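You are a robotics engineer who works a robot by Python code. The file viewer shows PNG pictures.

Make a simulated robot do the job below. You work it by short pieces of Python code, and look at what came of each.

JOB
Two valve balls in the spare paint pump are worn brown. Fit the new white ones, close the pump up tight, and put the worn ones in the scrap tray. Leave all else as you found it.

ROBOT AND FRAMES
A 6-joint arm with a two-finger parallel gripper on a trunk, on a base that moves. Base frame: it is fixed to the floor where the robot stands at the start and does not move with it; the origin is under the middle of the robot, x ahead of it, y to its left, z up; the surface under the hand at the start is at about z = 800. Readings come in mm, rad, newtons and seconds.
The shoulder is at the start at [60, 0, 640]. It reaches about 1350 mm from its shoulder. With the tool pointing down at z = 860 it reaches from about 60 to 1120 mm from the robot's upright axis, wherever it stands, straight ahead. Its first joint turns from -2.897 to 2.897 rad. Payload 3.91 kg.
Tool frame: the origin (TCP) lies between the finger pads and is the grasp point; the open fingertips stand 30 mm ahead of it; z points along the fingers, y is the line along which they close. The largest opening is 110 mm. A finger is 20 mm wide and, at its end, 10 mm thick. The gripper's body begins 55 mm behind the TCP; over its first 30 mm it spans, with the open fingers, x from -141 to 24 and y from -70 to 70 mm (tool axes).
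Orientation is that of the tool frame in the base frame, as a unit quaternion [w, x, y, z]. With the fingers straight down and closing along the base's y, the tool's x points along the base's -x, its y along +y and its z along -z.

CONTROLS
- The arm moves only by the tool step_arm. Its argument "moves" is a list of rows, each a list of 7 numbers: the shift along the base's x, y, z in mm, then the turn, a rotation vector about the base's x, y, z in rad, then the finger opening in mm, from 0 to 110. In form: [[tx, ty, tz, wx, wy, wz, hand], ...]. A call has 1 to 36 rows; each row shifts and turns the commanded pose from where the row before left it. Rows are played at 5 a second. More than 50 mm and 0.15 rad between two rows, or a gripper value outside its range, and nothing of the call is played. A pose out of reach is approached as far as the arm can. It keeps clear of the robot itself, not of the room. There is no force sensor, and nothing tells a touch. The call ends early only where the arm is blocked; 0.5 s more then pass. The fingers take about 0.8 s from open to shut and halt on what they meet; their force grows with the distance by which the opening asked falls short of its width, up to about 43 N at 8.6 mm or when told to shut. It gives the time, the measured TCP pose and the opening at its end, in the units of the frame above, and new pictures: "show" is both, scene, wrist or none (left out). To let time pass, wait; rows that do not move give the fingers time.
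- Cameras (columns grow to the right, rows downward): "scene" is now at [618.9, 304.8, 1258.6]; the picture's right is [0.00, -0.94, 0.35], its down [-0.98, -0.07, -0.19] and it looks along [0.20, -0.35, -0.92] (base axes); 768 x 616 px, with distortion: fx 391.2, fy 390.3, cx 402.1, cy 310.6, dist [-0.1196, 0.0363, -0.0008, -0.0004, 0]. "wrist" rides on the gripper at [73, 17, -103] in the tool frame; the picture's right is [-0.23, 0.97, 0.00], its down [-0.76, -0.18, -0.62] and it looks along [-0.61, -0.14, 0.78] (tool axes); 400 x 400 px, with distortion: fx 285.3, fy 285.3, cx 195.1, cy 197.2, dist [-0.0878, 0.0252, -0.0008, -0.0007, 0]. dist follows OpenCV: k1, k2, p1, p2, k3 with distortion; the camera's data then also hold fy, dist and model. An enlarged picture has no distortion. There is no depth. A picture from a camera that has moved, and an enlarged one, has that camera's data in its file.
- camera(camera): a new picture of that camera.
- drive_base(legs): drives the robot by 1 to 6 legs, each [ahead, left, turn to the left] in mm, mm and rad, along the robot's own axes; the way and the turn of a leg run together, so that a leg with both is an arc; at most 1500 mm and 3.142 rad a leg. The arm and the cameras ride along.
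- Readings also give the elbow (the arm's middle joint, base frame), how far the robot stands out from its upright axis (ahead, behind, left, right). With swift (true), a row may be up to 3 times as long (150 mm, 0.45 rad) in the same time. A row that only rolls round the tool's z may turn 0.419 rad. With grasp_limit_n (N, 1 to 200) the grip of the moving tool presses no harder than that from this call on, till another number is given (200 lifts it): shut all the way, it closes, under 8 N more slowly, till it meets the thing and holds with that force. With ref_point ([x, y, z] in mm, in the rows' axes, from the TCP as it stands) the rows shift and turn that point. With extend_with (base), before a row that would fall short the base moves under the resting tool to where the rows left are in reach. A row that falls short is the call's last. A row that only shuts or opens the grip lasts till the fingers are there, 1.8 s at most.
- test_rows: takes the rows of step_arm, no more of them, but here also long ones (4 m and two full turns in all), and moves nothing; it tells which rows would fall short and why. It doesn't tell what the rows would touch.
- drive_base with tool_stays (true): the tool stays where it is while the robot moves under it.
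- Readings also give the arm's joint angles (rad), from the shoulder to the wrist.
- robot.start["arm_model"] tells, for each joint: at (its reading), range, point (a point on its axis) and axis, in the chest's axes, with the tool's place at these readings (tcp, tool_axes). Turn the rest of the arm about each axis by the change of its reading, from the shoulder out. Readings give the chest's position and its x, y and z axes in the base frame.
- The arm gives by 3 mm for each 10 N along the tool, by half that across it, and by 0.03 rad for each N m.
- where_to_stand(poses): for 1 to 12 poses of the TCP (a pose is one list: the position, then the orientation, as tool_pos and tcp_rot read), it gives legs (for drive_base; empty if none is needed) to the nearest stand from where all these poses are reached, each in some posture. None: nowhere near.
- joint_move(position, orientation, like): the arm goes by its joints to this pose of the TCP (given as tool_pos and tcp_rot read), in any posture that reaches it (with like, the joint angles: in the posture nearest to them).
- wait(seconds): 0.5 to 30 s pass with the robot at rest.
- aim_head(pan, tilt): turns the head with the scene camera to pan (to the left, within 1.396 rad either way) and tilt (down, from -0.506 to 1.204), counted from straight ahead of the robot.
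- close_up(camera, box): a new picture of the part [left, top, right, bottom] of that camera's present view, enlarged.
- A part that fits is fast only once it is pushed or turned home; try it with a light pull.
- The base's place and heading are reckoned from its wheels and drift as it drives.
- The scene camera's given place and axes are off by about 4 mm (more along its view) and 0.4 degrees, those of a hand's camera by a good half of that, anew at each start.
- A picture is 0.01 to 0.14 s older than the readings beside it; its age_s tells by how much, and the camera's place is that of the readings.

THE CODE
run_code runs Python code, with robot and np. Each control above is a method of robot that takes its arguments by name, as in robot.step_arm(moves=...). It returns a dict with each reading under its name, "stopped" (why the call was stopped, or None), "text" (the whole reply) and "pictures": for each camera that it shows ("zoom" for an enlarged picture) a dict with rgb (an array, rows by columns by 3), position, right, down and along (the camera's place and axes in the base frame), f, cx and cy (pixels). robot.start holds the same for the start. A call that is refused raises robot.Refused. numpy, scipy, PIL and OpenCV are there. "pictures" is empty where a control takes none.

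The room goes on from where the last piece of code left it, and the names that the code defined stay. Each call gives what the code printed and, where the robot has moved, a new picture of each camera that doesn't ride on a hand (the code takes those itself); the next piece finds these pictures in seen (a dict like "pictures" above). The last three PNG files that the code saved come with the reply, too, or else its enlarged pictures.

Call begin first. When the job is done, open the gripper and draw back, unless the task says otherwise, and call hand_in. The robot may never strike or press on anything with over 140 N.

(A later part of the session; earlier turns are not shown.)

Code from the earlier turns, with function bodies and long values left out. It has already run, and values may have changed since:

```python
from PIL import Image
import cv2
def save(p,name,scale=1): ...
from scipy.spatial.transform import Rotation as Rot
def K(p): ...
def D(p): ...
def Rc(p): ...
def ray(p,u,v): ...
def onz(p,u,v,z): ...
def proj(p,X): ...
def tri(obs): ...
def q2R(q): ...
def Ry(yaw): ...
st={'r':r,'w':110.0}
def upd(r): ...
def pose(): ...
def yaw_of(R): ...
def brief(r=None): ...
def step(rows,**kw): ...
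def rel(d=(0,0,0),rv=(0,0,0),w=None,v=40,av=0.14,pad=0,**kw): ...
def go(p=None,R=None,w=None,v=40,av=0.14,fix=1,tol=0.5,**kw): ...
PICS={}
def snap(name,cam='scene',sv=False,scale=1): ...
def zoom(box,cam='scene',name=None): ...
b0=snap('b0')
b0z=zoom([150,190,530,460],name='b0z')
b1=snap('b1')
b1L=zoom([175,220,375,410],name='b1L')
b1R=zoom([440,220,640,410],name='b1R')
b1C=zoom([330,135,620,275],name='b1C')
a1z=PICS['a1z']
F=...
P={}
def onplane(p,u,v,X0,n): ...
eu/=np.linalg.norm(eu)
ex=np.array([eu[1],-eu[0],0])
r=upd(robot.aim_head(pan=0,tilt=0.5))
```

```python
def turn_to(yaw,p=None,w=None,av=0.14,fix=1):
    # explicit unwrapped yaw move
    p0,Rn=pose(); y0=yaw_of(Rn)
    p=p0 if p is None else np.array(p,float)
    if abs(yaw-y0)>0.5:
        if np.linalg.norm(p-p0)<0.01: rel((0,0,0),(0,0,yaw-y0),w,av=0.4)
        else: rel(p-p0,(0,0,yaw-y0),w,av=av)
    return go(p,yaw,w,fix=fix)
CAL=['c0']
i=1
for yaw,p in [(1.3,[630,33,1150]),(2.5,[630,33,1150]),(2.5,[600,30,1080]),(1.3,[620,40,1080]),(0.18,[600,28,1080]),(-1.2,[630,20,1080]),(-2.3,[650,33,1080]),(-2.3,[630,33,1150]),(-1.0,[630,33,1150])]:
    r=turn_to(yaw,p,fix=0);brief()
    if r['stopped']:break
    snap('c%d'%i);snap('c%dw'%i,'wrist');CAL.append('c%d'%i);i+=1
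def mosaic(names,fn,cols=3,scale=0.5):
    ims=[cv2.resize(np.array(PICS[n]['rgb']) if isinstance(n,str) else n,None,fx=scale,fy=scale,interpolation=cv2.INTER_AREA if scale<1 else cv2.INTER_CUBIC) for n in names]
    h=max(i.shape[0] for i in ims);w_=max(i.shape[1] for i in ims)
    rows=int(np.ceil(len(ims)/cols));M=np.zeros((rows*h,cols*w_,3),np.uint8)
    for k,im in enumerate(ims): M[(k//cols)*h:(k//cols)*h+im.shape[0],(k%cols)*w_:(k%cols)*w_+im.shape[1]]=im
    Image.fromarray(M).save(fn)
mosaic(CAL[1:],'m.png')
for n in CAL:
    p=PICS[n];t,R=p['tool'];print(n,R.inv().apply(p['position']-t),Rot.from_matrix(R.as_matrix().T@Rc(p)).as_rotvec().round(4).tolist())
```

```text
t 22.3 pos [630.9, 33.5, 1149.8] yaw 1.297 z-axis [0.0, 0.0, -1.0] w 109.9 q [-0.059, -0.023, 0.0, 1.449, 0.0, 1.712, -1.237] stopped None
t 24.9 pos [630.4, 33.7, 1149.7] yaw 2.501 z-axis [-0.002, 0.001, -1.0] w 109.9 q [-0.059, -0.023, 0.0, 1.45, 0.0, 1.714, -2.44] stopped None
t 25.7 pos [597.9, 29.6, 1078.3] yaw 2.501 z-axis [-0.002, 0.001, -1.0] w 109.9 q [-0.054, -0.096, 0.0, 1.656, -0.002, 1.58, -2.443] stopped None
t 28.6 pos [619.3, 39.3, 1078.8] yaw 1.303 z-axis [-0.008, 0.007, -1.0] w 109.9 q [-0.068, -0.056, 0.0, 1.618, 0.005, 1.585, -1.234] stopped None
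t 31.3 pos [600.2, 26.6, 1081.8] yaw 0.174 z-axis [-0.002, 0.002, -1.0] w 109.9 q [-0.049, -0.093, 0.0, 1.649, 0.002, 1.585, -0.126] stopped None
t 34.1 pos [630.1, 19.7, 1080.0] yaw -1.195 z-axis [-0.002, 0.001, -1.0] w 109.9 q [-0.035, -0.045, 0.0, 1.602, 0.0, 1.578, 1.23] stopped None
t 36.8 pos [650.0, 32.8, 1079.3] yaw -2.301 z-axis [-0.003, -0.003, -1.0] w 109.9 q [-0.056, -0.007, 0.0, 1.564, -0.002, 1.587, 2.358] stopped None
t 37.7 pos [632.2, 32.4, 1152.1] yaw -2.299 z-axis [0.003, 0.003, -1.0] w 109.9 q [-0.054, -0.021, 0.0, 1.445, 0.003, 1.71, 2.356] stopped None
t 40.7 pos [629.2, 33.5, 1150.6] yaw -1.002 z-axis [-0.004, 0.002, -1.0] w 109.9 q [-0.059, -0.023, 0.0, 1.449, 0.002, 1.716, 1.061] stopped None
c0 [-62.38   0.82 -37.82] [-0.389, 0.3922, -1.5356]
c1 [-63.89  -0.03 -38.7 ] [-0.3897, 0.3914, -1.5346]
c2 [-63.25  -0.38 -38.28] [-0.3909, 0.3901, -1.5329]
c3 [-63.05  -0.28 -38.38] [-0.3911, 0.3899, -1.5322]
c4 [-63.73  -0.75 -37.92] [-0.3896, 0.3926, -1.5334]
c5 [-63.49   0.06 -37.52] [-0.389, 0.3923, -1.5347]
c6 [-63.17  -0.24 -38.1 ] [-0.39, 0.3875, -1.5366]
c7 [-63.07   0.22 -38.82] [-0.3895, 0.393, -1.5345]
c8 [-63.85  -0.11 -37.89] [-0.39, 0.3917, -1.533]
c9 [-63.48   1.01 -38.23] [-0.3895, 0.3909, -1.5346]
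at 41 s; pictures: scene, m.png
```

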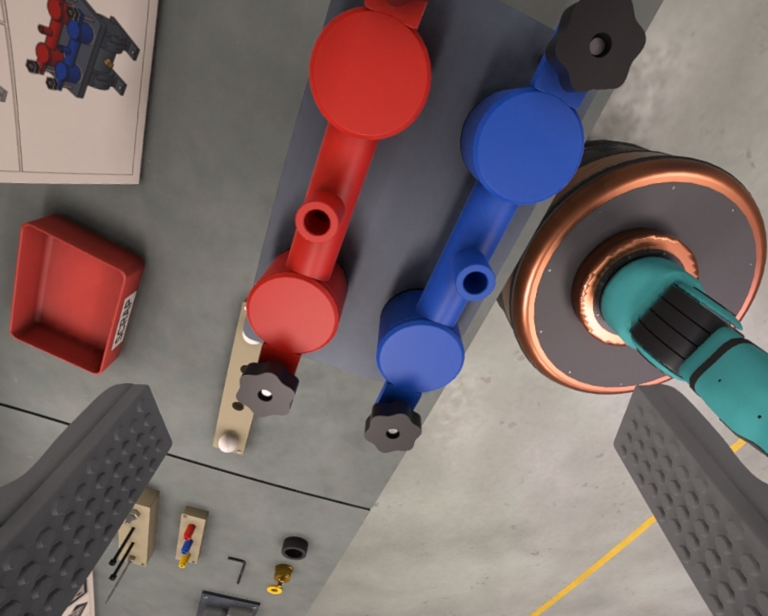

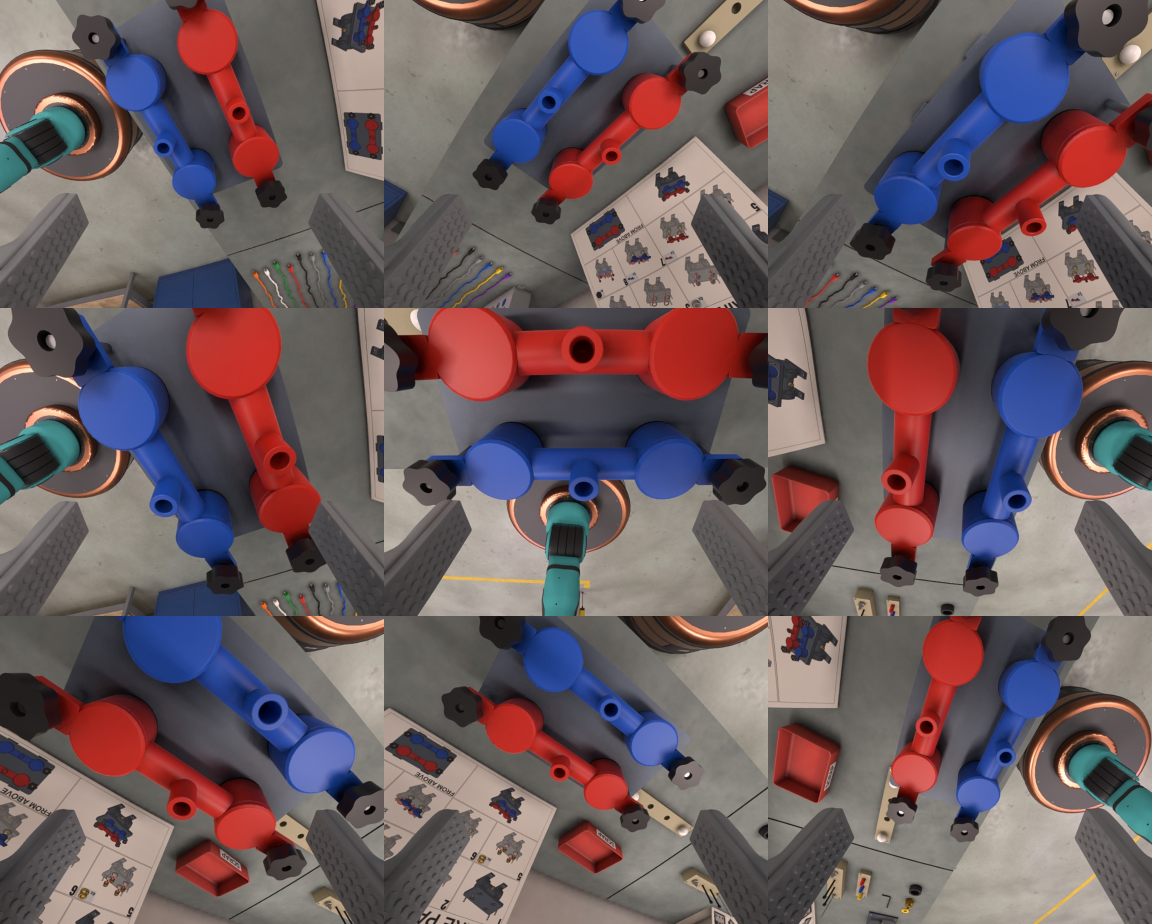

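```python
from scipy import ndimage as ndi, optimize as opt
def rectify(p,C,half=25,res=0.2,yaw=0.0):
    n=int(2*half/res); g=(np.arange(n)-(n-1)/2)*res
    a,b=np.meshgrid(g,g)   # col a -> -y ; row b -> -x
    c,s=np.cos(yaw),np.sin(yaw)
    X=np.stack([C[0]-b*c+a*s,C[1]-b*s-a*c,np.full_like(a,C[2])],-1).reshape(-1,3)
    uv=proj(p,X).reshape(n,n,2).astype(np.float32)
    return cv2.remap(np.array(p['rgb']),uv[...,0],uv[...,1],cv2.INTER_CUBIC)
def circ_score(p,img,C,rad,N=72,dr=0.5):
    th=np.linspace(0,2*np.pi,N,endpoint=False);e=np.stack([np.cos(th),np.sin(th),0*th],1)
    uv=proj(p,np.vstack([C+e*(rad-dr),C+e*(rad+dr)]))
    v=np.stack([ndi.map_coordinates(img[...,k],[uv[:,1],uv[:,0]],order=1,mode='nearest') for k in range(3)],1)
    return np.mean(np.sqrt(np.linalg.norm(v[:N]-v[N:],axis=1)))
def fitcirc(p,C,rad,search=5,freeR=False,dr=0.5):
    img=cv2.GaussianBlur(np.array(p['rgb']).astype(np.float32),(0,0),0.7)
    C=np.array(C,float);best=(-1,None)
    for dx in np.arange(-search,search+.01,0.7):
        for dy in np.arange(-search,search+.01,0.7):
            s=circ_score(p,img,C+[dx,dy,0],rad,36,dr)
            if s>best[0]:best=(s,[dx,dy])
    x0=best[1]+([0.] if freeR else [])
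    f=lambda x:-circ_score(p,img,C+[x[0],x[1],0],rad+(x[2] if freeR else 0),72,dr)
    sim=np.vstack([x0,np.array(x0)+0.4*np.eye(len(x0))])
    o=opt.minimize(f,x0,method='Nelder-Mead',options=dict(initial_simplex=sim,xatol=0.01,fatol=1e-3))
    return C+[o.x[0],o.x[1],0],rad+(o.x[2] if freeR else 0),-o.fun
ims=[]
for n in CAL:
    for k in ['pR','pB','BL','RL','BR','RR']:
        ims.append(rectify(PICS[n],P[k],22,0.35))
ims=[ims[j*6+i] for i in range(6) for j in range(10)]
mosaic(ims,'m.png',cols=10,scale=1)
for k,rad in [('pR',5.5),('pB',5.5),('BL',4)]:
    print(k,fitcirc(PICS['c0'],P[k],rad,freeR=True))
```

```text
pR (array([ 666.67,   40.43, 1012.7 ]), np.float64(6.083496686379304), np.float64(10.103388786315918))
pB (array([ 587.08,   25.73, 1013.84]), np.float64(6.046248916238334), np.float64(9.229293823242188))
BL (array([ 566.41,  135.55, 1013.18]), np.float64(4.343874372786742), np.float64(7.665674686431885))
at 41 s; pictures: m.png
```

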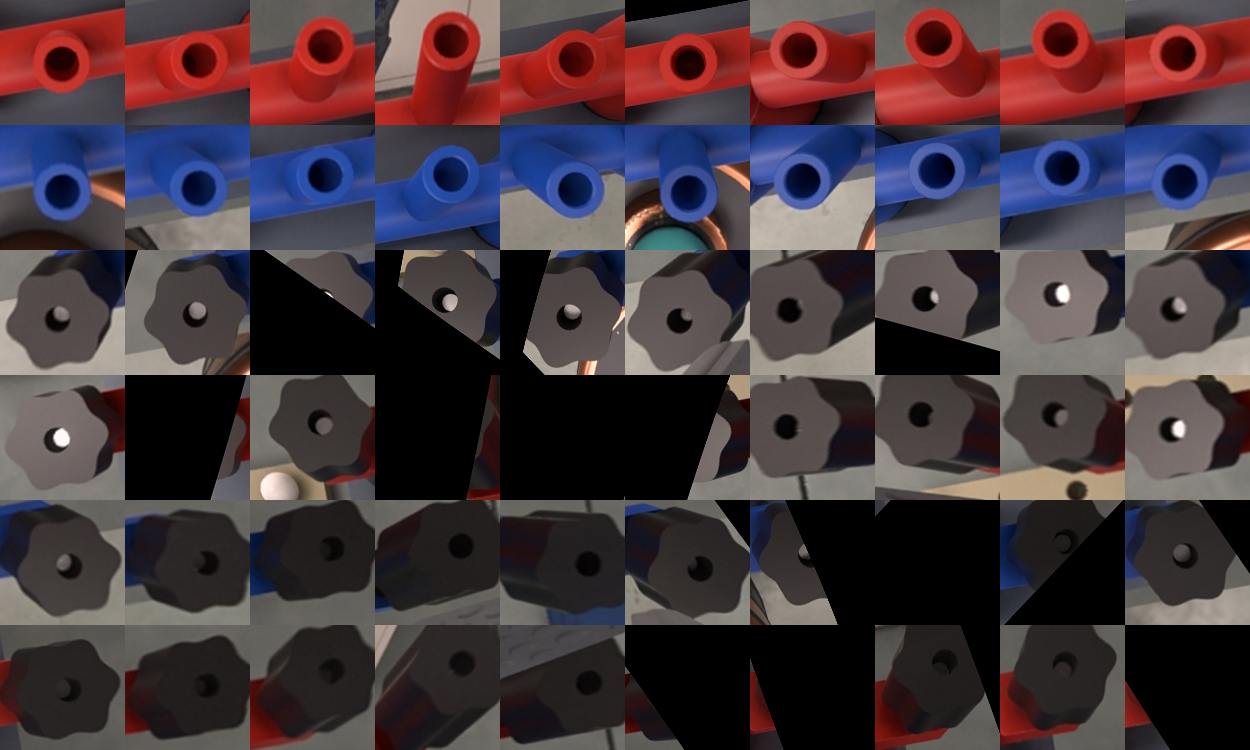

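```python
OBS=[]
vis={'pR':range(10),'pB':range(10),'BL':[0,1,3,4,5,6,7,8,9],'RL':[0,2,6,7,8,9],'BR':[0,1,2,3,4,5,8,9],'RR':[0,1,2,3,4,7,8]}
for k,idx in vis.items():
    for i in idx:
        p=PICS[CAL[i]]
        c0_,_,_=fitcirc(p,P['pB'],6.05,search=9)
        g=P[k]+(c0_-P['pB'])
        C,_,sc=fitcirc(p,g,6.05 if k[0]=='p' else 4.3,search=5)
        OBS.append((CAL[i],k,proj(p,C)[0],sc))
keys=list(vis)
def corr(p,x):
    q=dict(p);R=Rc(p)@Rot.from_rotvec(x[3:6]).as_matrix()
    q['position']=np.array(p['position'])+Rc(p)@x[:3];q['right'],q['down'],q['along']=R.T
    return q
T0=np.mean([PICS[n]['tool'][1].inv().apply(PICS[n]['position']-PICS[n]['tool'][0]) for n in CAL],0)
RT0=Rot.from_matrix([PICS[n]['tool'][1].as_matrix().T@Rc(PICS[n]) for n in CAL]).mean()
def fromtool(p):
    q=dict(p);t,R=p['tool'];q['position']=t+R.apply(T0);q['right'],q['down'],q['along']=(R*RT0).as_matrix().T;return q
def resid(x,mode):
    out=[]
    for n,k,uv,sc in OBS:
        p=PICS[n] if mode==0 else fromtool(PICS[n])
        X=x[6+3*keys.index(k):9+3*keys.index(k)]
        out+=list(proj(corr(p,x),X)[0]-uv)
    return np.array(out+list(x[:3]/4*0.5)+list(x[3:6]/0.007*0.5))
SOL={}
for mode in (0,1):
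    x0=np.concatenate([np.zeros(6)]+[P[k] for k in keys])
    o=opt.least_squares(resid,x0,args=(mode,),loss='soft_l1',x_scale=np.r_[[1]*3,[.005]*3,[1]*18])
    e=resid(o.x,mode)[:-6].reshape(-1,2)
    print(mode,o.x[:3],o.x[3:6].round(4).tolist(),'rms',np.sqrt((e**2).mean()),np.median(np.abs(e)))
    print(dict(zip(keys,o.x[6:].reshape(-1,3).round(1).tolist())))
    for n in CAL: print(n,[ (k,e[i].round(1).tolist()) for i,(m,k,_,_) in enumerate(OBS) if m==n])
    SOL[mode]=o.x
```

```text
0 [ 2.17  0.02 -5.83] [0.0005, -0.002, 0.0005] rms 0.6794310824043311 0.31155154340801516
{'pR': [670.3, 39.1, 1020.6], 'pB': [591.3, 24.7, 1020.6], 'BL': [571.6, 132.9, 1021.0], 'RL': [650.5, 147.2, 1021.5], 'BR': [611.4, -83.6, 1021.3], 'RR': [690.2, -69.4, 1021.1]}
c0 [('pR', [0.2, -0.1]), ('pB', [0.2, -0.2]), ('BL', [0.2, 0.0]), ('RL', [-0.2, 0.3]), ('BR', [-0.2, 0.3]), ('RR', [0.2, -0.2])]
c1 [('pR', [0.2, 0.2]), ('pB', [0.1, 0.1]), ('BL', [-0.4, 0.3]), ('BR', [0.2, 0.0]), ('RR', [0.4, 0.1])]
c2 [('pR', [-0.4, 0.4]), ('pB', [-0.8, 0.1]), ('RL', [0.2, 1.1]), ('BR', [-0.3, 0.4]), ('RR', [-0.3, 0.4])]
c3 [('pR', [-0.7, 0.6]), ('pB', [-1.0, 0.6]), ('BL', [0.6, 0.3]), ('BR', [-0.3, 1.1]), ('RR', [-0.3, 0.5])]
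c4 [('pR', [0.5, 0.4]), ('pB', [0.5, 0.0]), ('BL', [-0.3, 0.0]), ('BR', [0.5, 0.2]), ('RR', [0.3, 0.3])]
c5 [('pR', [-2.8, -0.7]), ('pB', [-1.4, -1.1]), ('BL', [0.0, -0.1]), ('BR', [-1.3, -1.7])]
c6 [('pR', [0.2, -0.3]), ('pB', [-0.2, -0.3]), ('BL', [0.0, -1.1]), ('RL', [0.3, -0.4])]
c7 [('pR', [1.0, -0.6]), ('pB', [0.4, 0.4]), ('BL', [-0.7, -0.1]), ('RL', [-0.2, -0.4]), ('RR', [2.1, 0.2])]
c8 [('pR', [0.8, -0.4]), ('pB', [1.4, -1.0]), ('BL', [1.3, -0.1]), ('RL', [1.0, 0.3]), ('BR', [-0.2, -2.0]), ('RR', [-0.1, -1.1])]
c9 [('pR', [-0.1, 0.1]), ('pB', [-0.1, 0.2]), ('BL', [0.1, 0.1]), ('RL', [-0.2, 0.4]), ('BR', [-0.4, 0.7])]
1 [  3.1   14.09 -31.69] [-0.0, -0.0072, 0.004] rms 1.313030453275629 0.9208808495027228
{'pR': [670.1, 38.7, 1050.1], 'pB': [591.2, 24.7, 1050.4], 'BL': [571.8, 132.9, 1050.8], 'RL': [651.2, 147.5, 1050.2], 'BR': [610.9, -83.4, 1051.2], 'RR': [690.0, -70.1, 1050.1]}
c0 [('pR', [-1.0, 2.7]), ('pB', [-0.5, 1.6]), ('BL', [0.9, 2.0]), ('RL', [-0.1, 2.1]), ('BR', [-1.3, 1.8]), ('RR', [-1.0, 0.8])]
c1 [('pR', [0.3, -0.2]), ('pB', [-0.2, 0.2]), ('BL', [-1.6, -0.1]), ('BR', [0.5, 0.2]), ('RR', [1.5, -0.1])]
c2 [('pR', [-0.9, 0.5]), ('pB', [-1.2, 0.2]), ('RL', [1.0, 0.8]), ('BR', [-0.4, 0.4]), ('RR', [-0.4, 0.2])]
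c3 [('pR', [-1.8, 1.5]), ('pB', [-2.2, 1.9]), ('BL', [0.7, 0.7]), ('BR', [-1.1, 1.7]), ('RR', [-1.2, 0.2])]
c4 [('pR', [1.4, -0.4]), ('pB', [1.3, -0.6]), ('BL', [0.9, -0.7]), ('BR', [1.4, 0.1]), ('RR', [1.8, -0.7])]
c5 [('pR', [-3.7, -0.0]), ('pB', [-1.8, -1.6]), ('BL', [1.9, -0.5]), ('BR', [-1.8, -2.1])]
c6 [('pR', [1.0, -0.9]), ('pB', [0.3, -0.6]), ('BL', [1.1, -1.9]), ('RL', [1.0, -2.3])]
c7 [('pR', [-0.2, 0.3]), ('pB', [0.3, 0.8]), ('BL', [2.1, 1.5]), ('RL', [-0.2, 0.9]), ('RR', [-0.0, 0.5])]
c8 [('pR', [1.0, -1.9]), ('pB', [1.8, -2.3]), ('BL', [2.2, -1.0]), ('RL', [1.2, -0.6]), ('BR', [0.4, -3.0]), ('RR', [0.3, -2.9])]
c9 [('pR', [-1.6, -0.4]), ('pB', [-1.4, 0.0]), ('BL', [-0.6, 0.0]), ('RL', [-1.6, -0.5]), ('BR', [-2.3, -0.2])]
at 41 s; pictures: none, as the robot has not moved
```

```python
turn_to(0.18,[630,33,1150]);brief()
f0=snap('f0')
fL=zoom([90,360,220,470],name='fL');fR=zoom([575,360,705,470],name='fR')
```

```text
t 44.2 pos [631.6, 32.9, 1149.6] yaw 0.178 z-axis [0.002, -0.002, -1.0] w 109.9 q [-0.059, -0.024, 0.0, 1.452, -0.002, 1.709, -0.119] stopped None
at 44 s; pictures: scene, 078_zoom.png, 079_zoom.png
```

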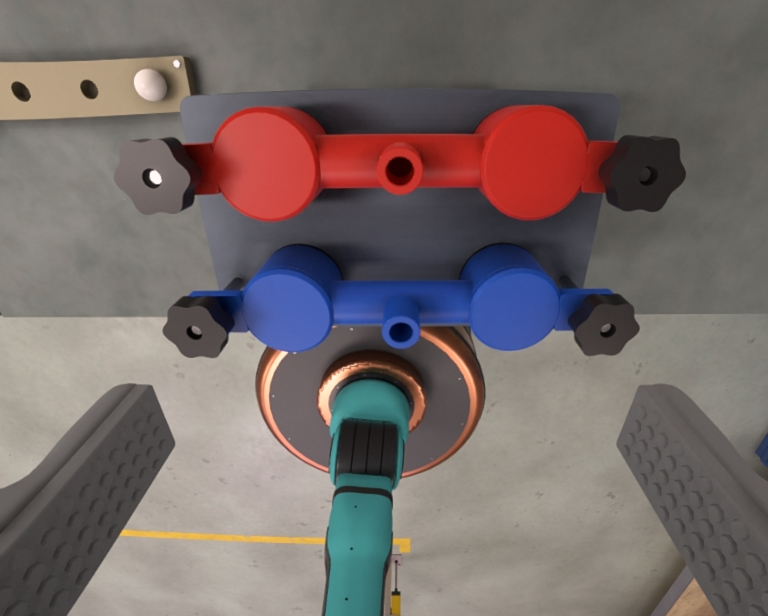

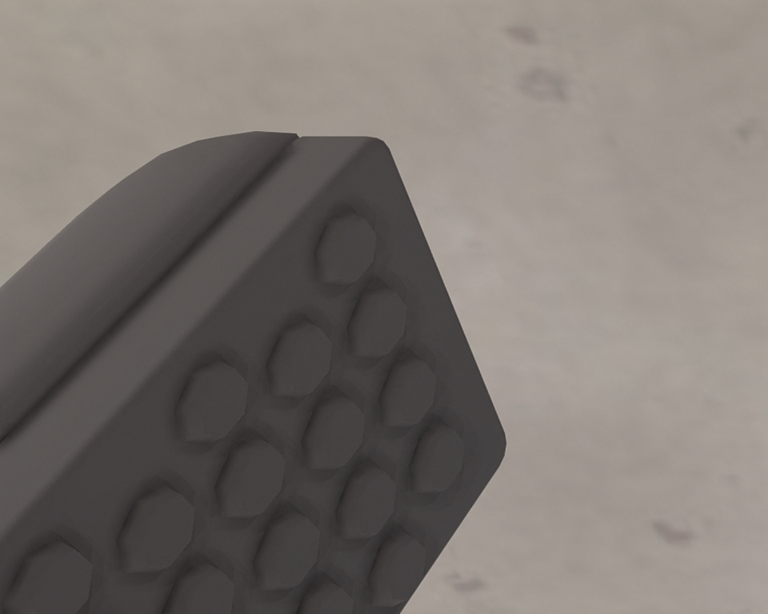

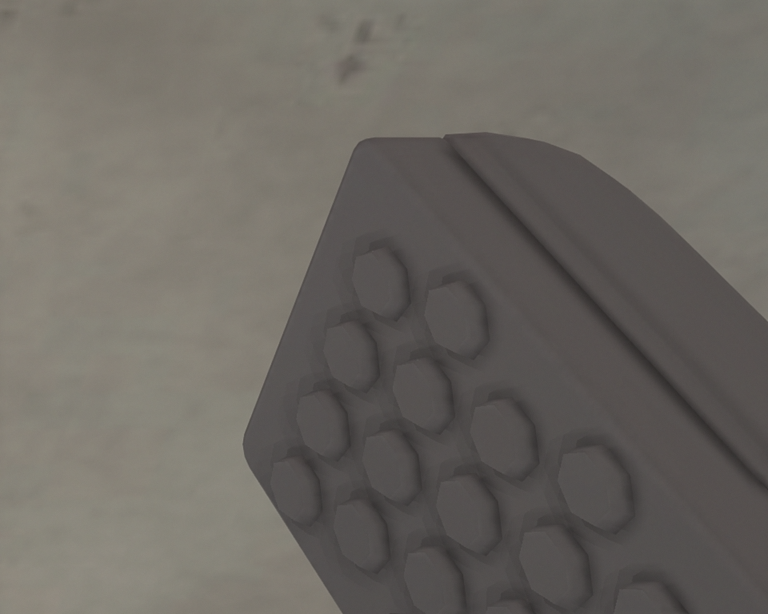

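```python
def corrP(p,x,base=None):
    # correction in the axes of the full camera (base), valid for zooms as well
    b=base or p; Rb=Rc(b); dR=Rb@Rot.from_rotvec(x[3:6]).as_matrix()@Rb.T
    q=dict(p);q['position']=np.array(p['position'])+Rb@x[:3];q['right'],q['down'],q['along']=(dR@Rc(p)).T
    return q
print(Rc(fL),Rc(f0))
t,R=f0['tool']
for x in [np.zeros(6),SOL[0][:6]]:
  for p,uvs,sg in [(fL,[(384,136),(509,447)],1),(fR,[(360,138),(241,447)],-1)]:
    for uv in uvs:
        o,d=ray(corrP(p,x,f0),*uv);o=R.inv().apply(o-t);d=R.inv().apply(d)
        print(o+d*(sg*55.3-o[1])/d[1], o+d*(30-o[2])/d[2])
  print()
print(t,f0['position'],R.inv().apply(f0['position']-t))
```

```text
[[ 0.18 -0.87 -0.47]
 [-0.98 -0.15 -0.09]
 [ 0.    0.48 -0.88]] [[ 0.18 -0.87 -0.47]
 [-0.98 -0.15 -0.09]
 [ 0.    0.48 -0.88]]
[-9.04 55.3  25.72] [-5.48 58.96 30.  ]
[ 9.2 55.3 25.6] [14.12 59.06 30.  ]
[ -5.01 -55.3   30.26] [ -5.23 -55.09  30.  ]
[ 14.53 -55.3   30.21] [ 14.3  -55.13  30.  ]

[-10.    55.3   22.84] [-4.05 61.45 30.  ]
[ 8.86 55.3  22.69] [17.03 61.58 30.  ]
[ -9.75 -55.3   22.82] [ -3.76 -61.13  30.  ]
[  9.14 -55.3   22.81] [ 17.19 -61.13  30.  ]

[ 631.6   32.9 1149.6] [ 692.7   44.6 1188. ] [-62.28   0.6  -38.29]
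at 44 s; pictures: none, as the robot has not moved
```

```python
CS=SOL[0][:6].copy();CS[:3]+=7.0*np.array([0,-np.sin(.497),np.cos(.497)])
Q={k:SOL[0][6+3*i:9+3*i]-[0,0,7.0] for i,k in enumerate(keys)}
print(CS,Q)
OW=[]
for n in CAL:
    p=PICS[n+'w']
    for k in ['pR','pB']:
        uv=proj(p,Q[k])[0]
        if 15<uv[0]<385 and 15<uv[1]<225:
            C,_,sc=fitcirc(p,Q[k],6.05,search=5,dr=0.8);OW.append((n+'w',k,proj(p,C)[0],sc));print(n,k,C-Q[k],round(sc,1),uv)
def resw(x): return np.r_[np.concatenate([proj(corr(PICS[n],x),Q[k])[0]-uv for n,k,uv,sc in OW]),x[:3]/2.5*.4,x[3:]/.004*.4]
o=opt.least_squares(resw,np.zeros(6),loss='soft_l1',x_scale=[1,1,1,.005,.005,.005]);CW=o.x;print(CW[:3],CW[3:].round(4).tolist(),resw(CW)[:-6].round(1))
def cs(name,sv=False,scale=1):
    p=corrP(snap(name,'scene',sv,scale),CS);PICS[name]=p;return p
def cw(name,sv=False,scale=2):
    p=corrP(snap(name,'wrist',sv,scale),CW);PICS[name]=p;return p
def cz(box,name=None,cam='scene'):
    p=corrP(zoom(box,cam),CS if cam=='scene' else CW)
    if name:PICS[name]=p
    return p
def zoomat(X,half=64,name=None,cam='scene'):
    p=corrP(snap('_',cam),CS if cam=='scene' else CW);u,v=proj(p,X)[0];H,W=p['rgb'].shape[:2]
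    hv=half*H/W
    u=np.clip(u,half,W-half);v=np.clip(v,hv,H-hv)
    return cz([u-half,v-hv,u+half,v+hv],name,cam)
def grid(im,half,res,stepmm=5):
    im=im.copy();n=im.shape[0];c=(n-1)/2
    for k in np.arange(-half//stepmm,half//stepmm+1):
        x=int(round(c+k*stepmm/res))
        cv2.line(im,(x,int(c)-3),(x,int(c)+3),(0,255,0),1);cv2.line(im,(int(c)-3,x),(int(c)+3,x),(0,255,0),1)
    return im
ims=[]
for k in ['BL','RL','BR','RR']:
    p=zoomat(Q[k],64,'k'+k);ims.append(grid(rectify(p,Q[k],25,0.1),25,0.1))
mosaic(ims,'m.png',cols=2,scale=1)
```

```text
[ 2.17 -3.32  0.33  0.   -0.    0.  ] {'pR': array([ 670.27,   39.09, 1013.59]), 'pB': array([ 591.33,   24.65, 1013.6 ]), 'BL': array([ 571.58,  132.9 , 1014.04]), 'RL': array([ 650.49,  147.19, 1014.46]), 'BR': array([ 611.44,  -83.61, 1014.3 ]), 'RR': array([ 690.23,  -69.35, 1014.14])}
c0 pR [-2.13  2.49  0.  ] 7.8 [201.81 131.4 ]
c0 pB [-1.91  2.4   0.  ] 9.6 [179.07  37.59]
c1 pR [-1.45 -0.6   0.  ] 9.0 [159.04 112.94]
c1 pB [-0.88 -0.49  0.  ] 10.5 [234.13  51.15]
c2 pR [-0.08 -0.64  0.  ] 10.6 [151.81  59.45]
c2 pB [ 0.76 -0.64  0.  ] 9.7 [236.24 107.8 ]
c3 pR [ 0.98 -1.21  0.  ] 11.2 [85.86 59.78]
c3 pB [ 1.5  -1.23  0.  ] 10.8 [208.74 124.65]
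c4 pR [-0.77 -0.89  0.  ] 8.4 [130.78 154.33]
c4 pB [-0.27 -0.87  0.  ] 11.3 [227.52  77.8 ]
c5 pR [-2.77  1.16  0.  ] 8.3 [214.12 204.18]
c5 pB [-2.18  1.39  0.  ] 9.5 [188.84 107.4 ]
c6 pR [-0.86  2.07  0.  ] 9.4 [264.71 101.91]
c6 pB [0.04 2.07 0.  ] 9.6 [132.86 106.17]
c7 pR [1.96 1.93 0.  ] 10.5 [205.91  92.66]
c7 pB [2.54 1.94 0.  ] 9.4 [158.94 190.1 ]
c8 pR [2.44 1.08 0.  ] 9.8 [215.34  42.5 ]
c8 pB [3.13 1.16 0.  ] 8.8 [175.56 129.38]
c9 pR [-1.15  2.57  0.  ] 8.8 [241.03  98.24]
c9 pB [-0.64  2.68  0.  ] 9.0 [146.93  83.18]
[ 1.48  1.63 -0.13] [-0.0019, -0.0077, -0.0016] [-2.  -0.  -2.5  0.3 -0.3 -1.  -0.3 -1.5  0.  -1.9  0.7 -1.3  0.7 -0.2  0.5 -0.2  0.1 -1.5  0.  -1.8 -1.1  0.2 -2.1  0.4  0.4  0.3 -0.1  0.2  0.5
  1.3  0.8  0.7 -0.3  1.  -0.1  1.   0.6  0.8  0.6  1. ]
at 44 s; pictures: m.png
```

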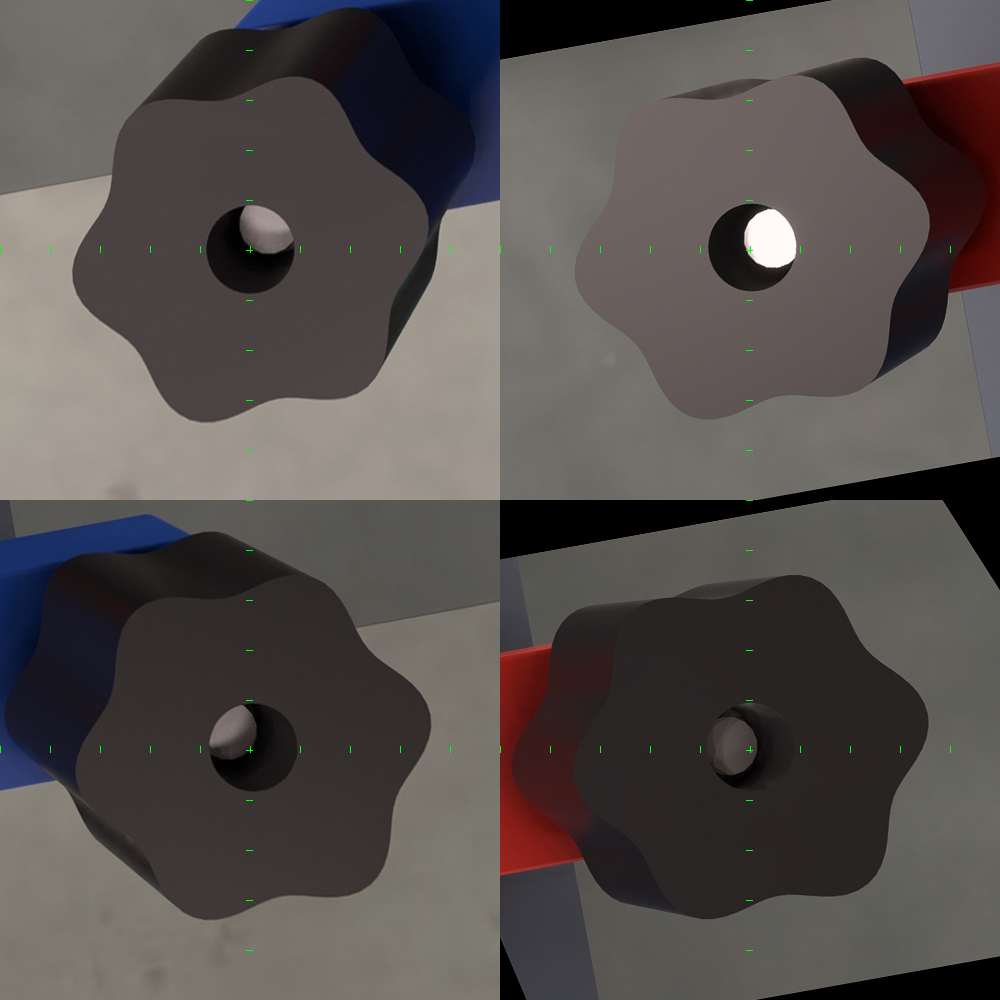

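```python
PY=0.1815
r=go([*Q['BL'][:2],1090],PY,w=54,fix=0)
print(r['text'])
y0=PY+np.pi/6-np.pi
print(robot.test_rows(moves=[[0,0,0,0,0,y0-PY,54],[0,0,-61,0,0,0,54],[0,0,0,0,0,np.radians(300),54]])['text'])
```

```text
t: 45.5
tool_pos: [569.8, 133.9, 1091.4]
tcp_rot: [0.001, -0.092, 0.996, 0.0]
width: 54.2
joint angles: [-0.258, -0.115, 0.0, 1.655, 0.0, 1.597, 0.072]
elbow: [43.7, -6.0, 1233.6]
joints allow a turn about the tool's z of: [2.793, -2.967]
robot x, y, heading: [-1.3, 1.8, 0.0]
stands out: [685.0, 305.0, 305.0, 305.0]
chest position: [61.7, 0.6, 639.7]
chest axes: [[1.0, -0.0001, -0.0024], [0.0001, 1.0, -0.0004], [0.0024, 0.0004, 1.0]]
head pan, tilt: [-0.002, 0.497]
every row is in reach
at 46 s; pictures: scene
```

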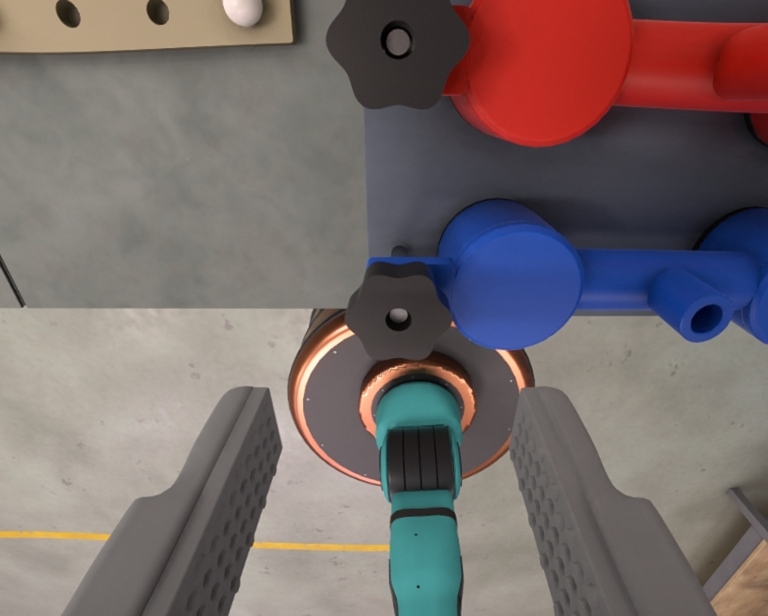

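```python
turn_to(y0,[*Q['BL'][:2],1055]);brief()
go([*Q['BL'][:2],1029.5],y0,v=15,fix=2);brief()
g=cs('g');gw=cw('gw',sv=True)
C,_,sc=fitcirc(g,Q['BL'],4.3,search=3);print(C,sc, g['tool'][1].inv().apply(C-g['tool'][0]))
```

```text
t 51.0 pos [572.0, 131.9, 1055.8] yaw -2.439 z-axis [0.002, 0.001, -1.0] w 54.2 q [-0.253, -0.117, 0.0, 1.719, 0.002, 1.534, 2.693] stopped None
t 53.0 pos [570.6, 134.0, 1029.9] yaw -2.430 z-axis [-0.002, -0.001, -1.0] w 54.2 q [-0.257, -0.119, 0.0, 1.77, 0.0, 1.489, 2.688] stopped None
[ 571.34  132.85 1014.04] 6.037785053253174 [-0.16  1.37 15.86]
at 53 s; pictures: scene, gw.png
```

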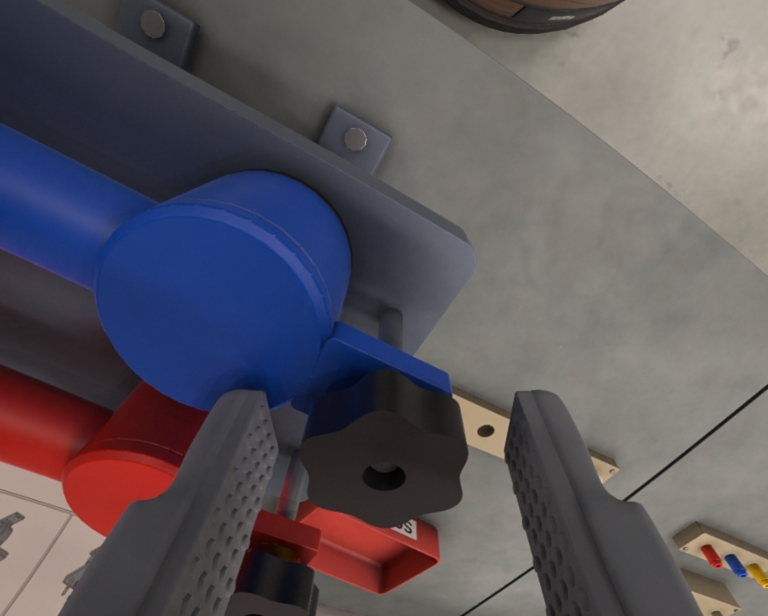

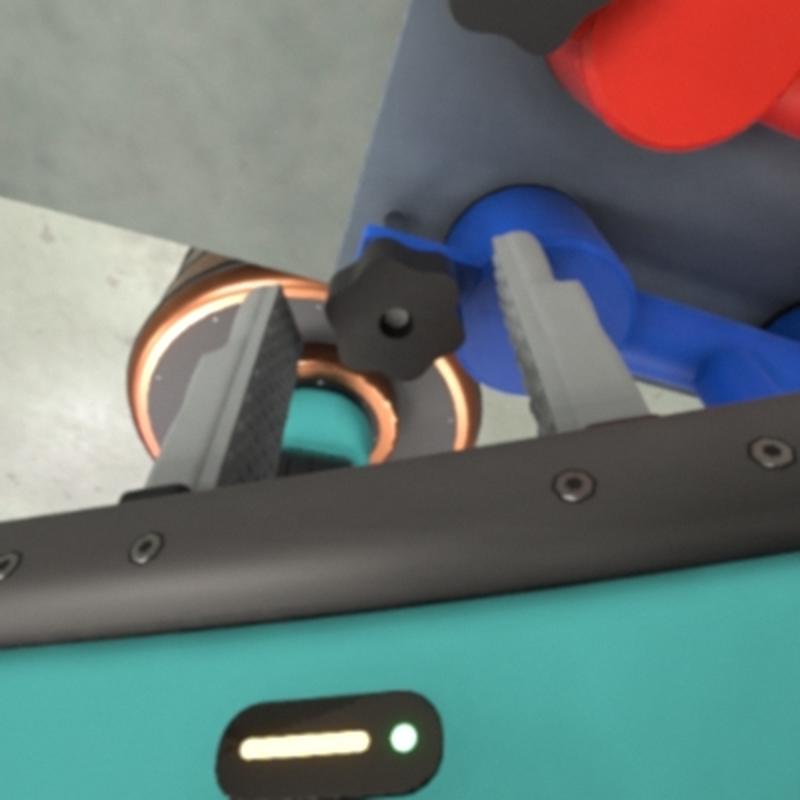

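```python
rel([0.6,-0.7,0]);brief()
rel(w=0);brief()
for i in range(4):
    r=rel(rv=[0,0,np.radians(7.5)]);brief()
    if r['stopped']:break
g=cs('g')
```

```text
t 53.5 pos [571.7, 133.8, 1029.4] yaw -2.430 z-axis [-0.003, 0.001, -1.0] w 54.2 q [-0.255, -0.119, 0.0, 1.768, 0.002, 1.489, 2.686] stopped None
t 54.4 pos [571.4, 134.1, 1029.3] yaw -2.430 z-axis [-0.003, 0.001, -1.0] w 34.8 q [-0.255, -0.117, 0.0, 1.768, 0.002, 1.489, 2.686] stopped None
t 55.1 pos [571.4, 134.1, 1029.4] yaw -2.304 z-axis [-0.001, 0.002, -1.0] w 34.8 q [-0.255, -0.117, 0.0, 1.768, 0.002, 1.491, 2.56] stopped None
t 55.7 pos [571.4, 134.2, 1029.4] yaw -2.177 z-axis [-0.004, -0.002, -1.0] w 34.8 q [-0.255, -0.117, 0.0, 1.768, 0.0, 1.491, 2.431] stopped None
t 56.3 pos [571.3, 134.2, 1029.4] yaw -2.043 z-axis [-0.003, 0.001, -1.0] w 34.8 q [-0.255, -0.117, 0.0, 1.768, 0.0, 1.491, 2.3] stopped None
t 56.9 pos [571.3, 134.2, 1029.4] yaw -1.913 z-axis [-0.003, 0.0, -1.0] w 34.8 q [-0.255, -0.117, 0.0, 1.768, 0.0, 1.491, 2.168] stopped None
at 57 s; pictures: scene
```

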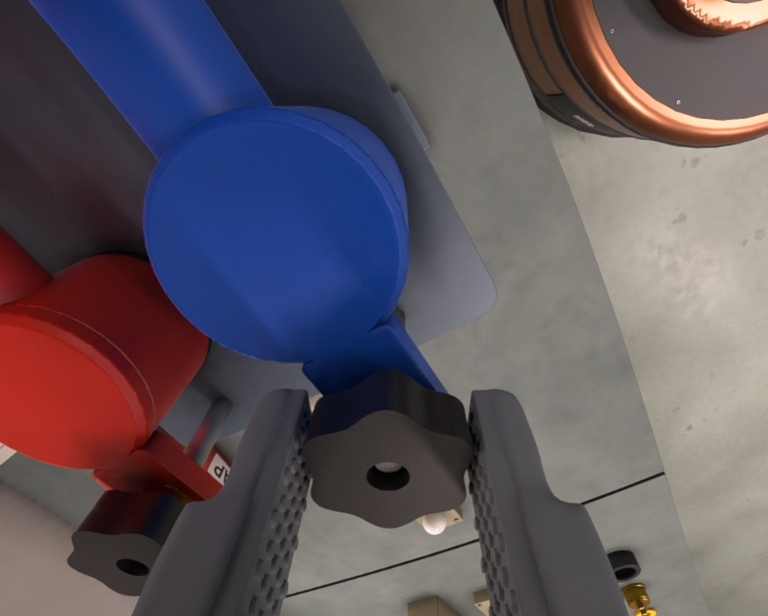

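```python
def knobz(p,XY,z0,rng=4):
    # hole rim fitted in plane z0; move along the ray to the point nearest the stud axis
    C,_,sc=fitcirc(p,[XY[0],XY[1],z0],4.3,search=rng)
    o=np.array(p['position']);d=C-o
    s=((np.array(XY[:2])-o[:2])@d[:2])/(d[:2]@d[:2]);X=o+s*d
    return X,sc
print(knobz(g,Q['BL'],1014))
for i in range(3):
    r=rel(rv=[0,0,np.radians(50)],av=0.2);brief()
    g=cs('g');print(knobz(g,Q['BL'],1014.5), g['tool'][1].inv().apply(knobz(g,Q['BL'],1014.5)[0]-g['tool'][0]))
    if r['stopped']:break
```

```text
(array([ 571.46,  132.95, 1014.06]), np.float64(8.40133285522461))
t 58.3 pos [571.0, 132.3, 1030.5] yaw -1.044 z-axis [-0.003, -0.001, -1.0] w 34.8 q [-0.257, -0.117, 0.0, 1.768, -0.002, 1.491, 1.297] stopped None
(array([ 571.37,  132.79, 1014.2 ]), np.float64(9.664971351623535)) [ 0.23  0.61 16.29]
t 59.8 pos [570.8, 132.1, 1030.7] yaw -0.166 z-axis [0.0, 0.0, -1.0] w 34.8 q [-0.255, -0.119, 0.0, 1.768, 0.0, 1.489, 0.422] stopped None
(array([ 571.5 ,  132.49, 1014.62]), np.float64(12.797565460205078)) [-0.62  0.5  16.08]
t 61.4 pos [570.9, 131.8, 1030.8] yaw 0.705 z-axis [-0.001, 0.002, -1.0] w 34.8 q [-0.253, -0.117, 0.0, 1.768, 0.002, 1.491, -0.452] stopped None
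(array([ 571.71,  132.74, 1015.01]), np.float64(10.824146270751953)) [-1.22  0.16 15.79]
at 61 s; pictures: scene
```

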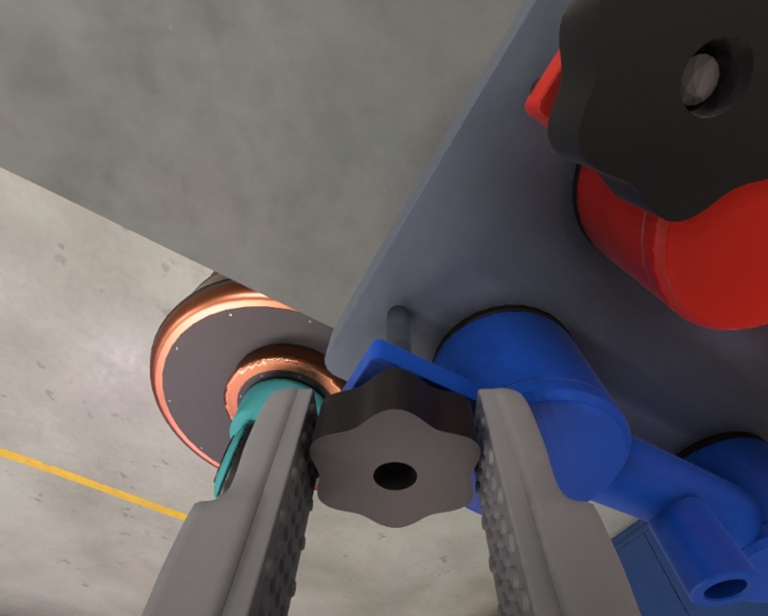

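```python
r=rel([0,0,0.7],[0,0,np.radians(120)],av=0.2);brief()
g=cs('g');X,sc=knobz(g,Q['BL'],1015.5);print(X,sc)
rel([0,0,2.5]);brief()
g=cs('g');X,sc=knobz(g,Q['BL'],1016.5);print(X,sc)
rel([0,0,-2.5]);brief()
```

```text
t 64.0 pos [570.1, 131.8, 1030.9] yaw 2.798 z-axis [-0.001, -0.004, -1.0] w 34.8 q [-0.257, -0.117, 0.0, 1.766, -0.003, 1.492, -2.541] stopped None
[ 571.51  132.74 1015.21] 6.493951797485352
t 64.4 pos [570.1, 131.8, 1030.9] yaw 2.800 z-axis [-0.001, -0.004, -1.0] w 34.8 q [-0.257, -0.119, 0.0, 1.766, -0.003, 1.492, -2.543] stopped None
[ 571.53  132.78 1015.2 ] 6.500279903411865
t 64.9 pos [570.1, 131.8, 1030.9] yaw 2.800 z-axis [-0.001, -0.004, -1.0] w 34.8 q [-0.257, -0.117, 0.0, 1.766, -0.003, 1.492, -2.543] stopped None
at 65 s; pictures: scene
```

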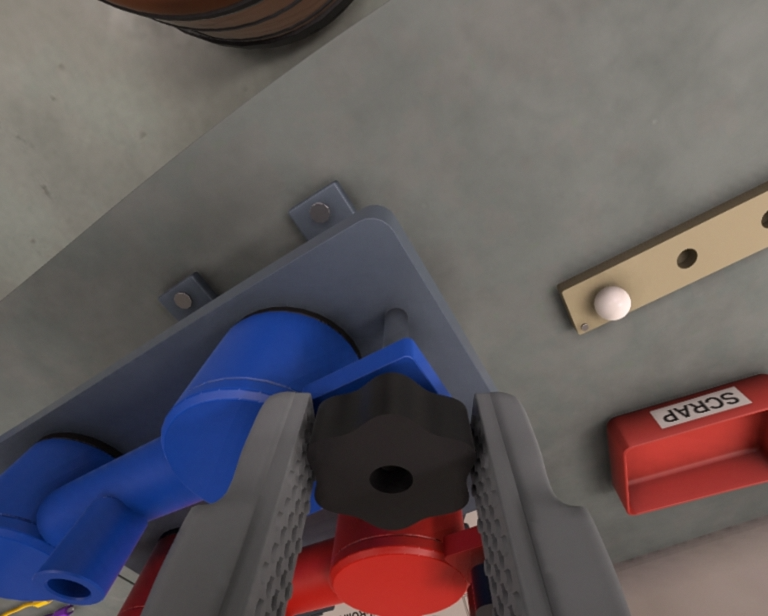

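```python
S300=np.radians(300)
def roll(a,w=None,av=0.4,**kw): return rel((0,0,0),(0,0,a),w,av=av,**kw)
KS={'BL':dict(turn=300,z=1015.2)}
def stroke_off(k,S=S300,first=False,av=0.3):
    ks=KS[k]
    if not first:
        rel(w=50); r=roll(-S)
        if r['stopped']:return 'stop'
    rel(w=0); wd=st['r']['width']
    r=roll(S,av=av)
    if r['stopped']:return 'stop'
    ks['turn']+=np.degrees(S)
    za=pose()[0][2]
    g=cs('g');X,sc=knobz(g,Q[k],ks['z']+1);ks['z']=X[2]
    rel([0,0,4.0]);zb=pose()[0][2]
    g=cs('g2');X2,sc2=knobz(g,Q[k],ks['z']+1.5,rng=5)
    print(k,'turn',round(ks['turn']),'w',wd,st['r']['width'],'tool z',za,zb,'knob',X,X2,'yaw %.3f'%yaw_of(pose()[1]),pose()[0])
    if X2[2]-X[2]>1.5 or zb-za>2.5: return 'free'
    rel([0,0,-3.0])
    return 'held'
for i in range(2):
    s=stroke_off('BL');print(s)
    if s!='held':break
```

```text
BL turn 600 w 35.1 35.1 tool z 1032.9 1032.9 knob [ 571.52  132.76 1016.26] [ 571.48  132.65 1016.2 ] yaw 2.808 [ 571.3  133.  1032.9]
held
BL turn 900 w 34.5 34.5 tool z 1034.9 1034.9 knob [ 571.52  132.75 1017.27] [ 571.52  132.75 1017.35] yaw 2.800 [ 572.5  132.1 1034.9]
held
at 84 s; pictures: scene
```

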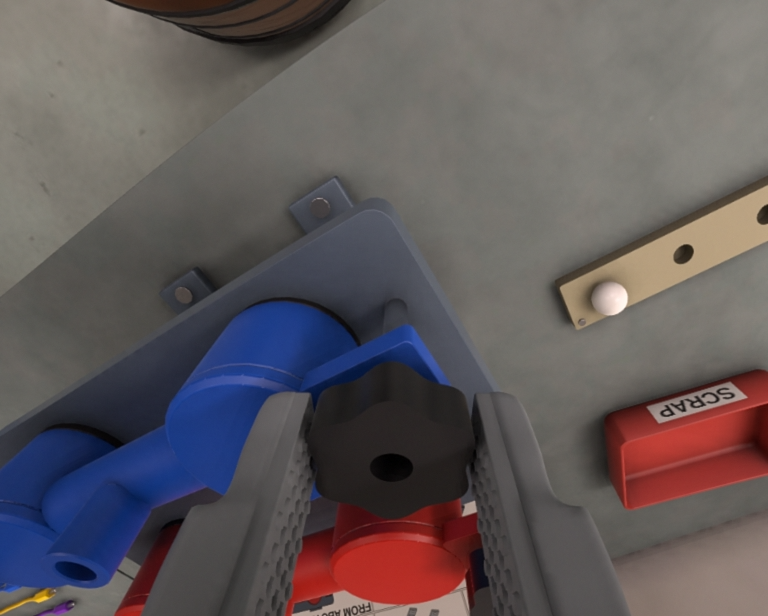

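```python
def stroke_off(k,ys,S=S300,first=False,av=0.3):
    ks=KS[k]
    if not first:
        rel(w=50); r=roll(-S)
        if r['stopped']:return 'stop'
    tgt=np.array([*Q[k][:2],ks['z']+15.0])
    if np.linalg.norm(pose()[0]-tgt)>1.0 or abs(yaw_of(pose()[1])-ys)>0.02: go(tgt,ys,fix=0)
    rel(w=0); wd=st['r']['width']
    r=roll(S,av=av)
    if r['stopped']:return 'stop'
    ks['turn']+=np.degrees(S)
    za=pose()[0][2]
    g=cs('g');X,sc=knobz(g,Q[k],ks['z']+1);ks['z']=X[2]
    rel([0,0,5.0]);zb=pose()[0][2]
    g=cs('g2');X2,sc2=knobz(g,Q[k],ks['z']+1.5,rng=5)
    print(k,'turn',round(ks['turn']),'w',wd,st['r']['width'],'tool z',za,zb,'knob',X,X2,'yaw %.3f'%yaw_of(pose()[1]),pose()[0])
    if X2[2]-X[2]>1.5 or zb-za>2.5: return 'free'
    rel([0,0,-4.0])
    return 'held'
for i in range(3):
    s=stroke_off('BL',y0);print(s)
    if s!='held':break
```

```text
BL turn 1200 w 34.9 34.9 tool z 1033.4 1033.4 knob [ 571.53  132.76 1018.28] [ 571.52  132.76 1018.32] yaw 2.812 [ 572.3  132.5 1033.4]
held
BL turn 1500 w 34.9 34.9 tool z 1034.7 1037.5 knob [ 571.66  133.12 1019.3 ] [ 571.79  133.43 1022.77] yaw 2.808 [ 571.7  133.8 1037.5]
free
at 103 s; pictures: scene
```

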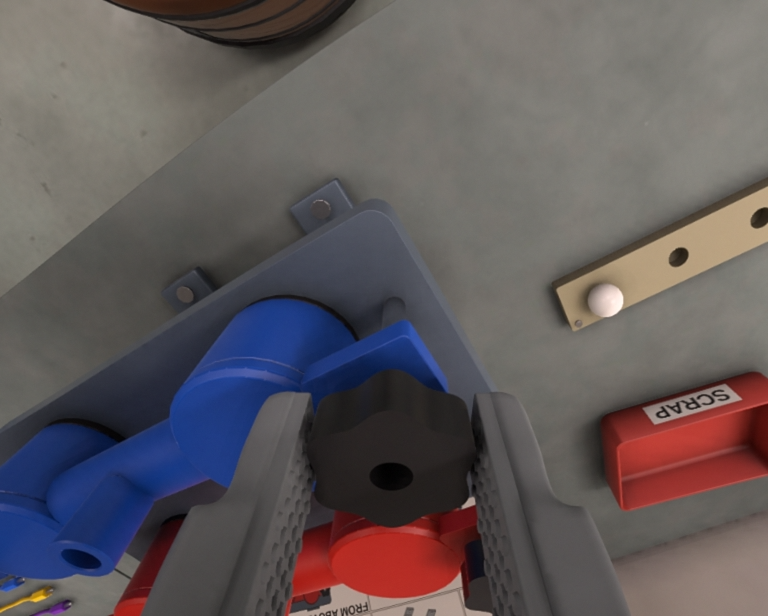

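```python
PC=np.mean([Q[k] for k in ['BL','RL','BR','RR']],0);print(PC)
v_=Q['BL']-Q['BR']+Q['RL']-Q['RR'];PY=np.arctan2(-v_[0],v_[1]);print(PY)
EX=np.array([np.cos(PY),np.sin(PY),0]);EY=np.array([-np.sin(PY),np.cos(PY),0])
def W(a,b,z): 
    X=PC+a*EX+b*EY;X[2]=z;return X
def AB(X): d=np.array(X)-PC;return np.array([d@EX,d@EY,X[2]])
rel([0,0,25],v=8);brief()
h1=cs('h1');h1z=cz([290,230,490,430],'h1z')
rel([0,0,30]);
turn_to(PY,fix=0)
go(W(-90,260,1090),PY,fix=0);brief()
h2=cs('h2')
go(W(-90,260,920),PY,fix=0);brief()
h3=cs('h3')
```

```text
[ 630.93   31.78 1014.23]
0.18177195828240875
t 104.7 pos [570.6, 134.0, 1063.5] yaw 2.806 z-axis [-0.004, 0.001, -1.0] w 34.9 q [-0.257, -0.115, 0.0, 1.705, 0.002, 1.553, -2.552] stopped None
t 109.5 pos [496.8, 273.8, 1093.5] yaw 0.184 z-axis [-0.004, -0.002, -1.0] w 34.9 q [-0.562, -0.133, 0.0, 1.665, 0.0, 1.609, 0.377] stopped None
t 111.2 pos [495.2, 272.4, 917.0] yaw 0.184 z-axis [-0.002, -0.0, -1.0] w 34.9 q [-0.559, -0.122, 0.0, 1.979, 0.0, 1.285, 0.374] stopped None
at 111 s; pictures: scene, 158_zoom.png
```

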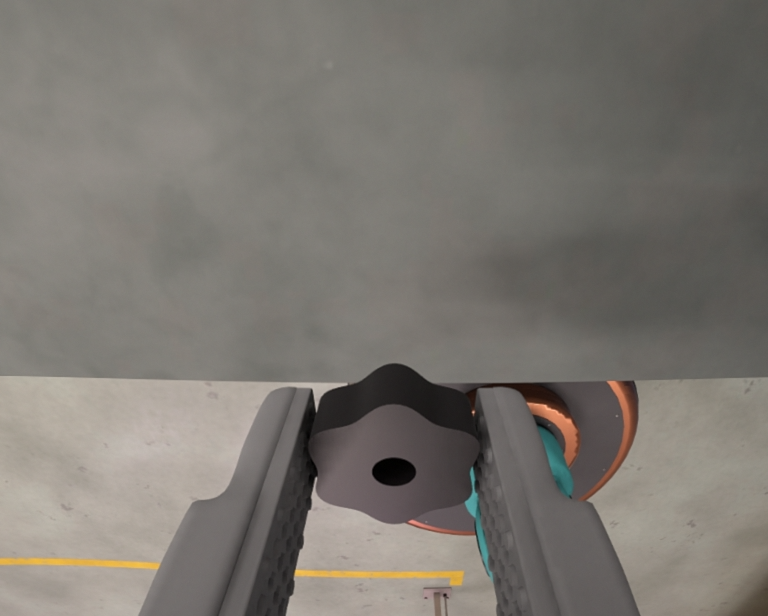

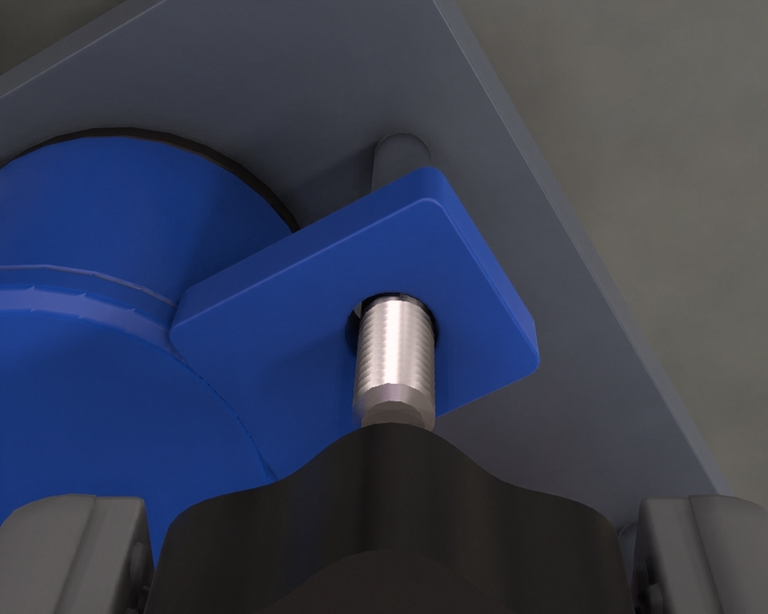

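```python
go(W(-90,260,848),PY,v=25,fix=1);brief()
def touch(maxd,stepd=1.5,lag=3.0,verbose=True):
    z0=pose()[0][2];c=0
    while c<maxd-1e-6:
        r=rel([0,0,-stepd]);c+=stepd
        z=pose()[0][2]
        if verbose: print('  cmd %.1f meas %.1f'%(z0-c,z),pose()[0][:2])
        if r['stopped'] or (z-(z0-c))>lag: return True,z,z-(z0-c)
    return False,z,z-(z0-c)
print(touch(22,2.0,3.0));brief()
```

```text
t 113.4 pos [496.1, 270.9, 848.7] yaw 0.182 z-axis [-0.002, -0.004, -1.0] w 34.9 q [-0.559, -0.089, 0.0, 2.077, 0.0, 1.155, 0.372] stopped None
  cmd 846.7 meas 848.8 [496.6 272.4]
  cmd 844.7 meas 844.2 [496.  271.3]
  cmd 842.7 meas 843.3 [494.7 271.6]
  cmd 840.7 meas 842.0 [496.1 271.8]
  cmd 838.7 meas 838.3 [495.7 270.3]
  cmd 836.7 meas 836.2 [494.9 271.8]
  cmd 834.7 meas 834.1 [494.6 271.8]
  cmd 832.7 meas 834.0 [494.6 271.9]
  cmd 830.7 meas 834.0 [494.6 271.7]
(True, np.float64(834.0), np.float64(3.2999999999999545))
t 117.9 pos [494.6, 271.7, 834.0] yaw 0.182 z-axis [0.0, -0.002, -1.0] w 34.9 q [-0.559, -0.082, 0.0, 2.098, 0.002, 1.126, 0.374] stopped None
at 118 s; pictures: scene
```

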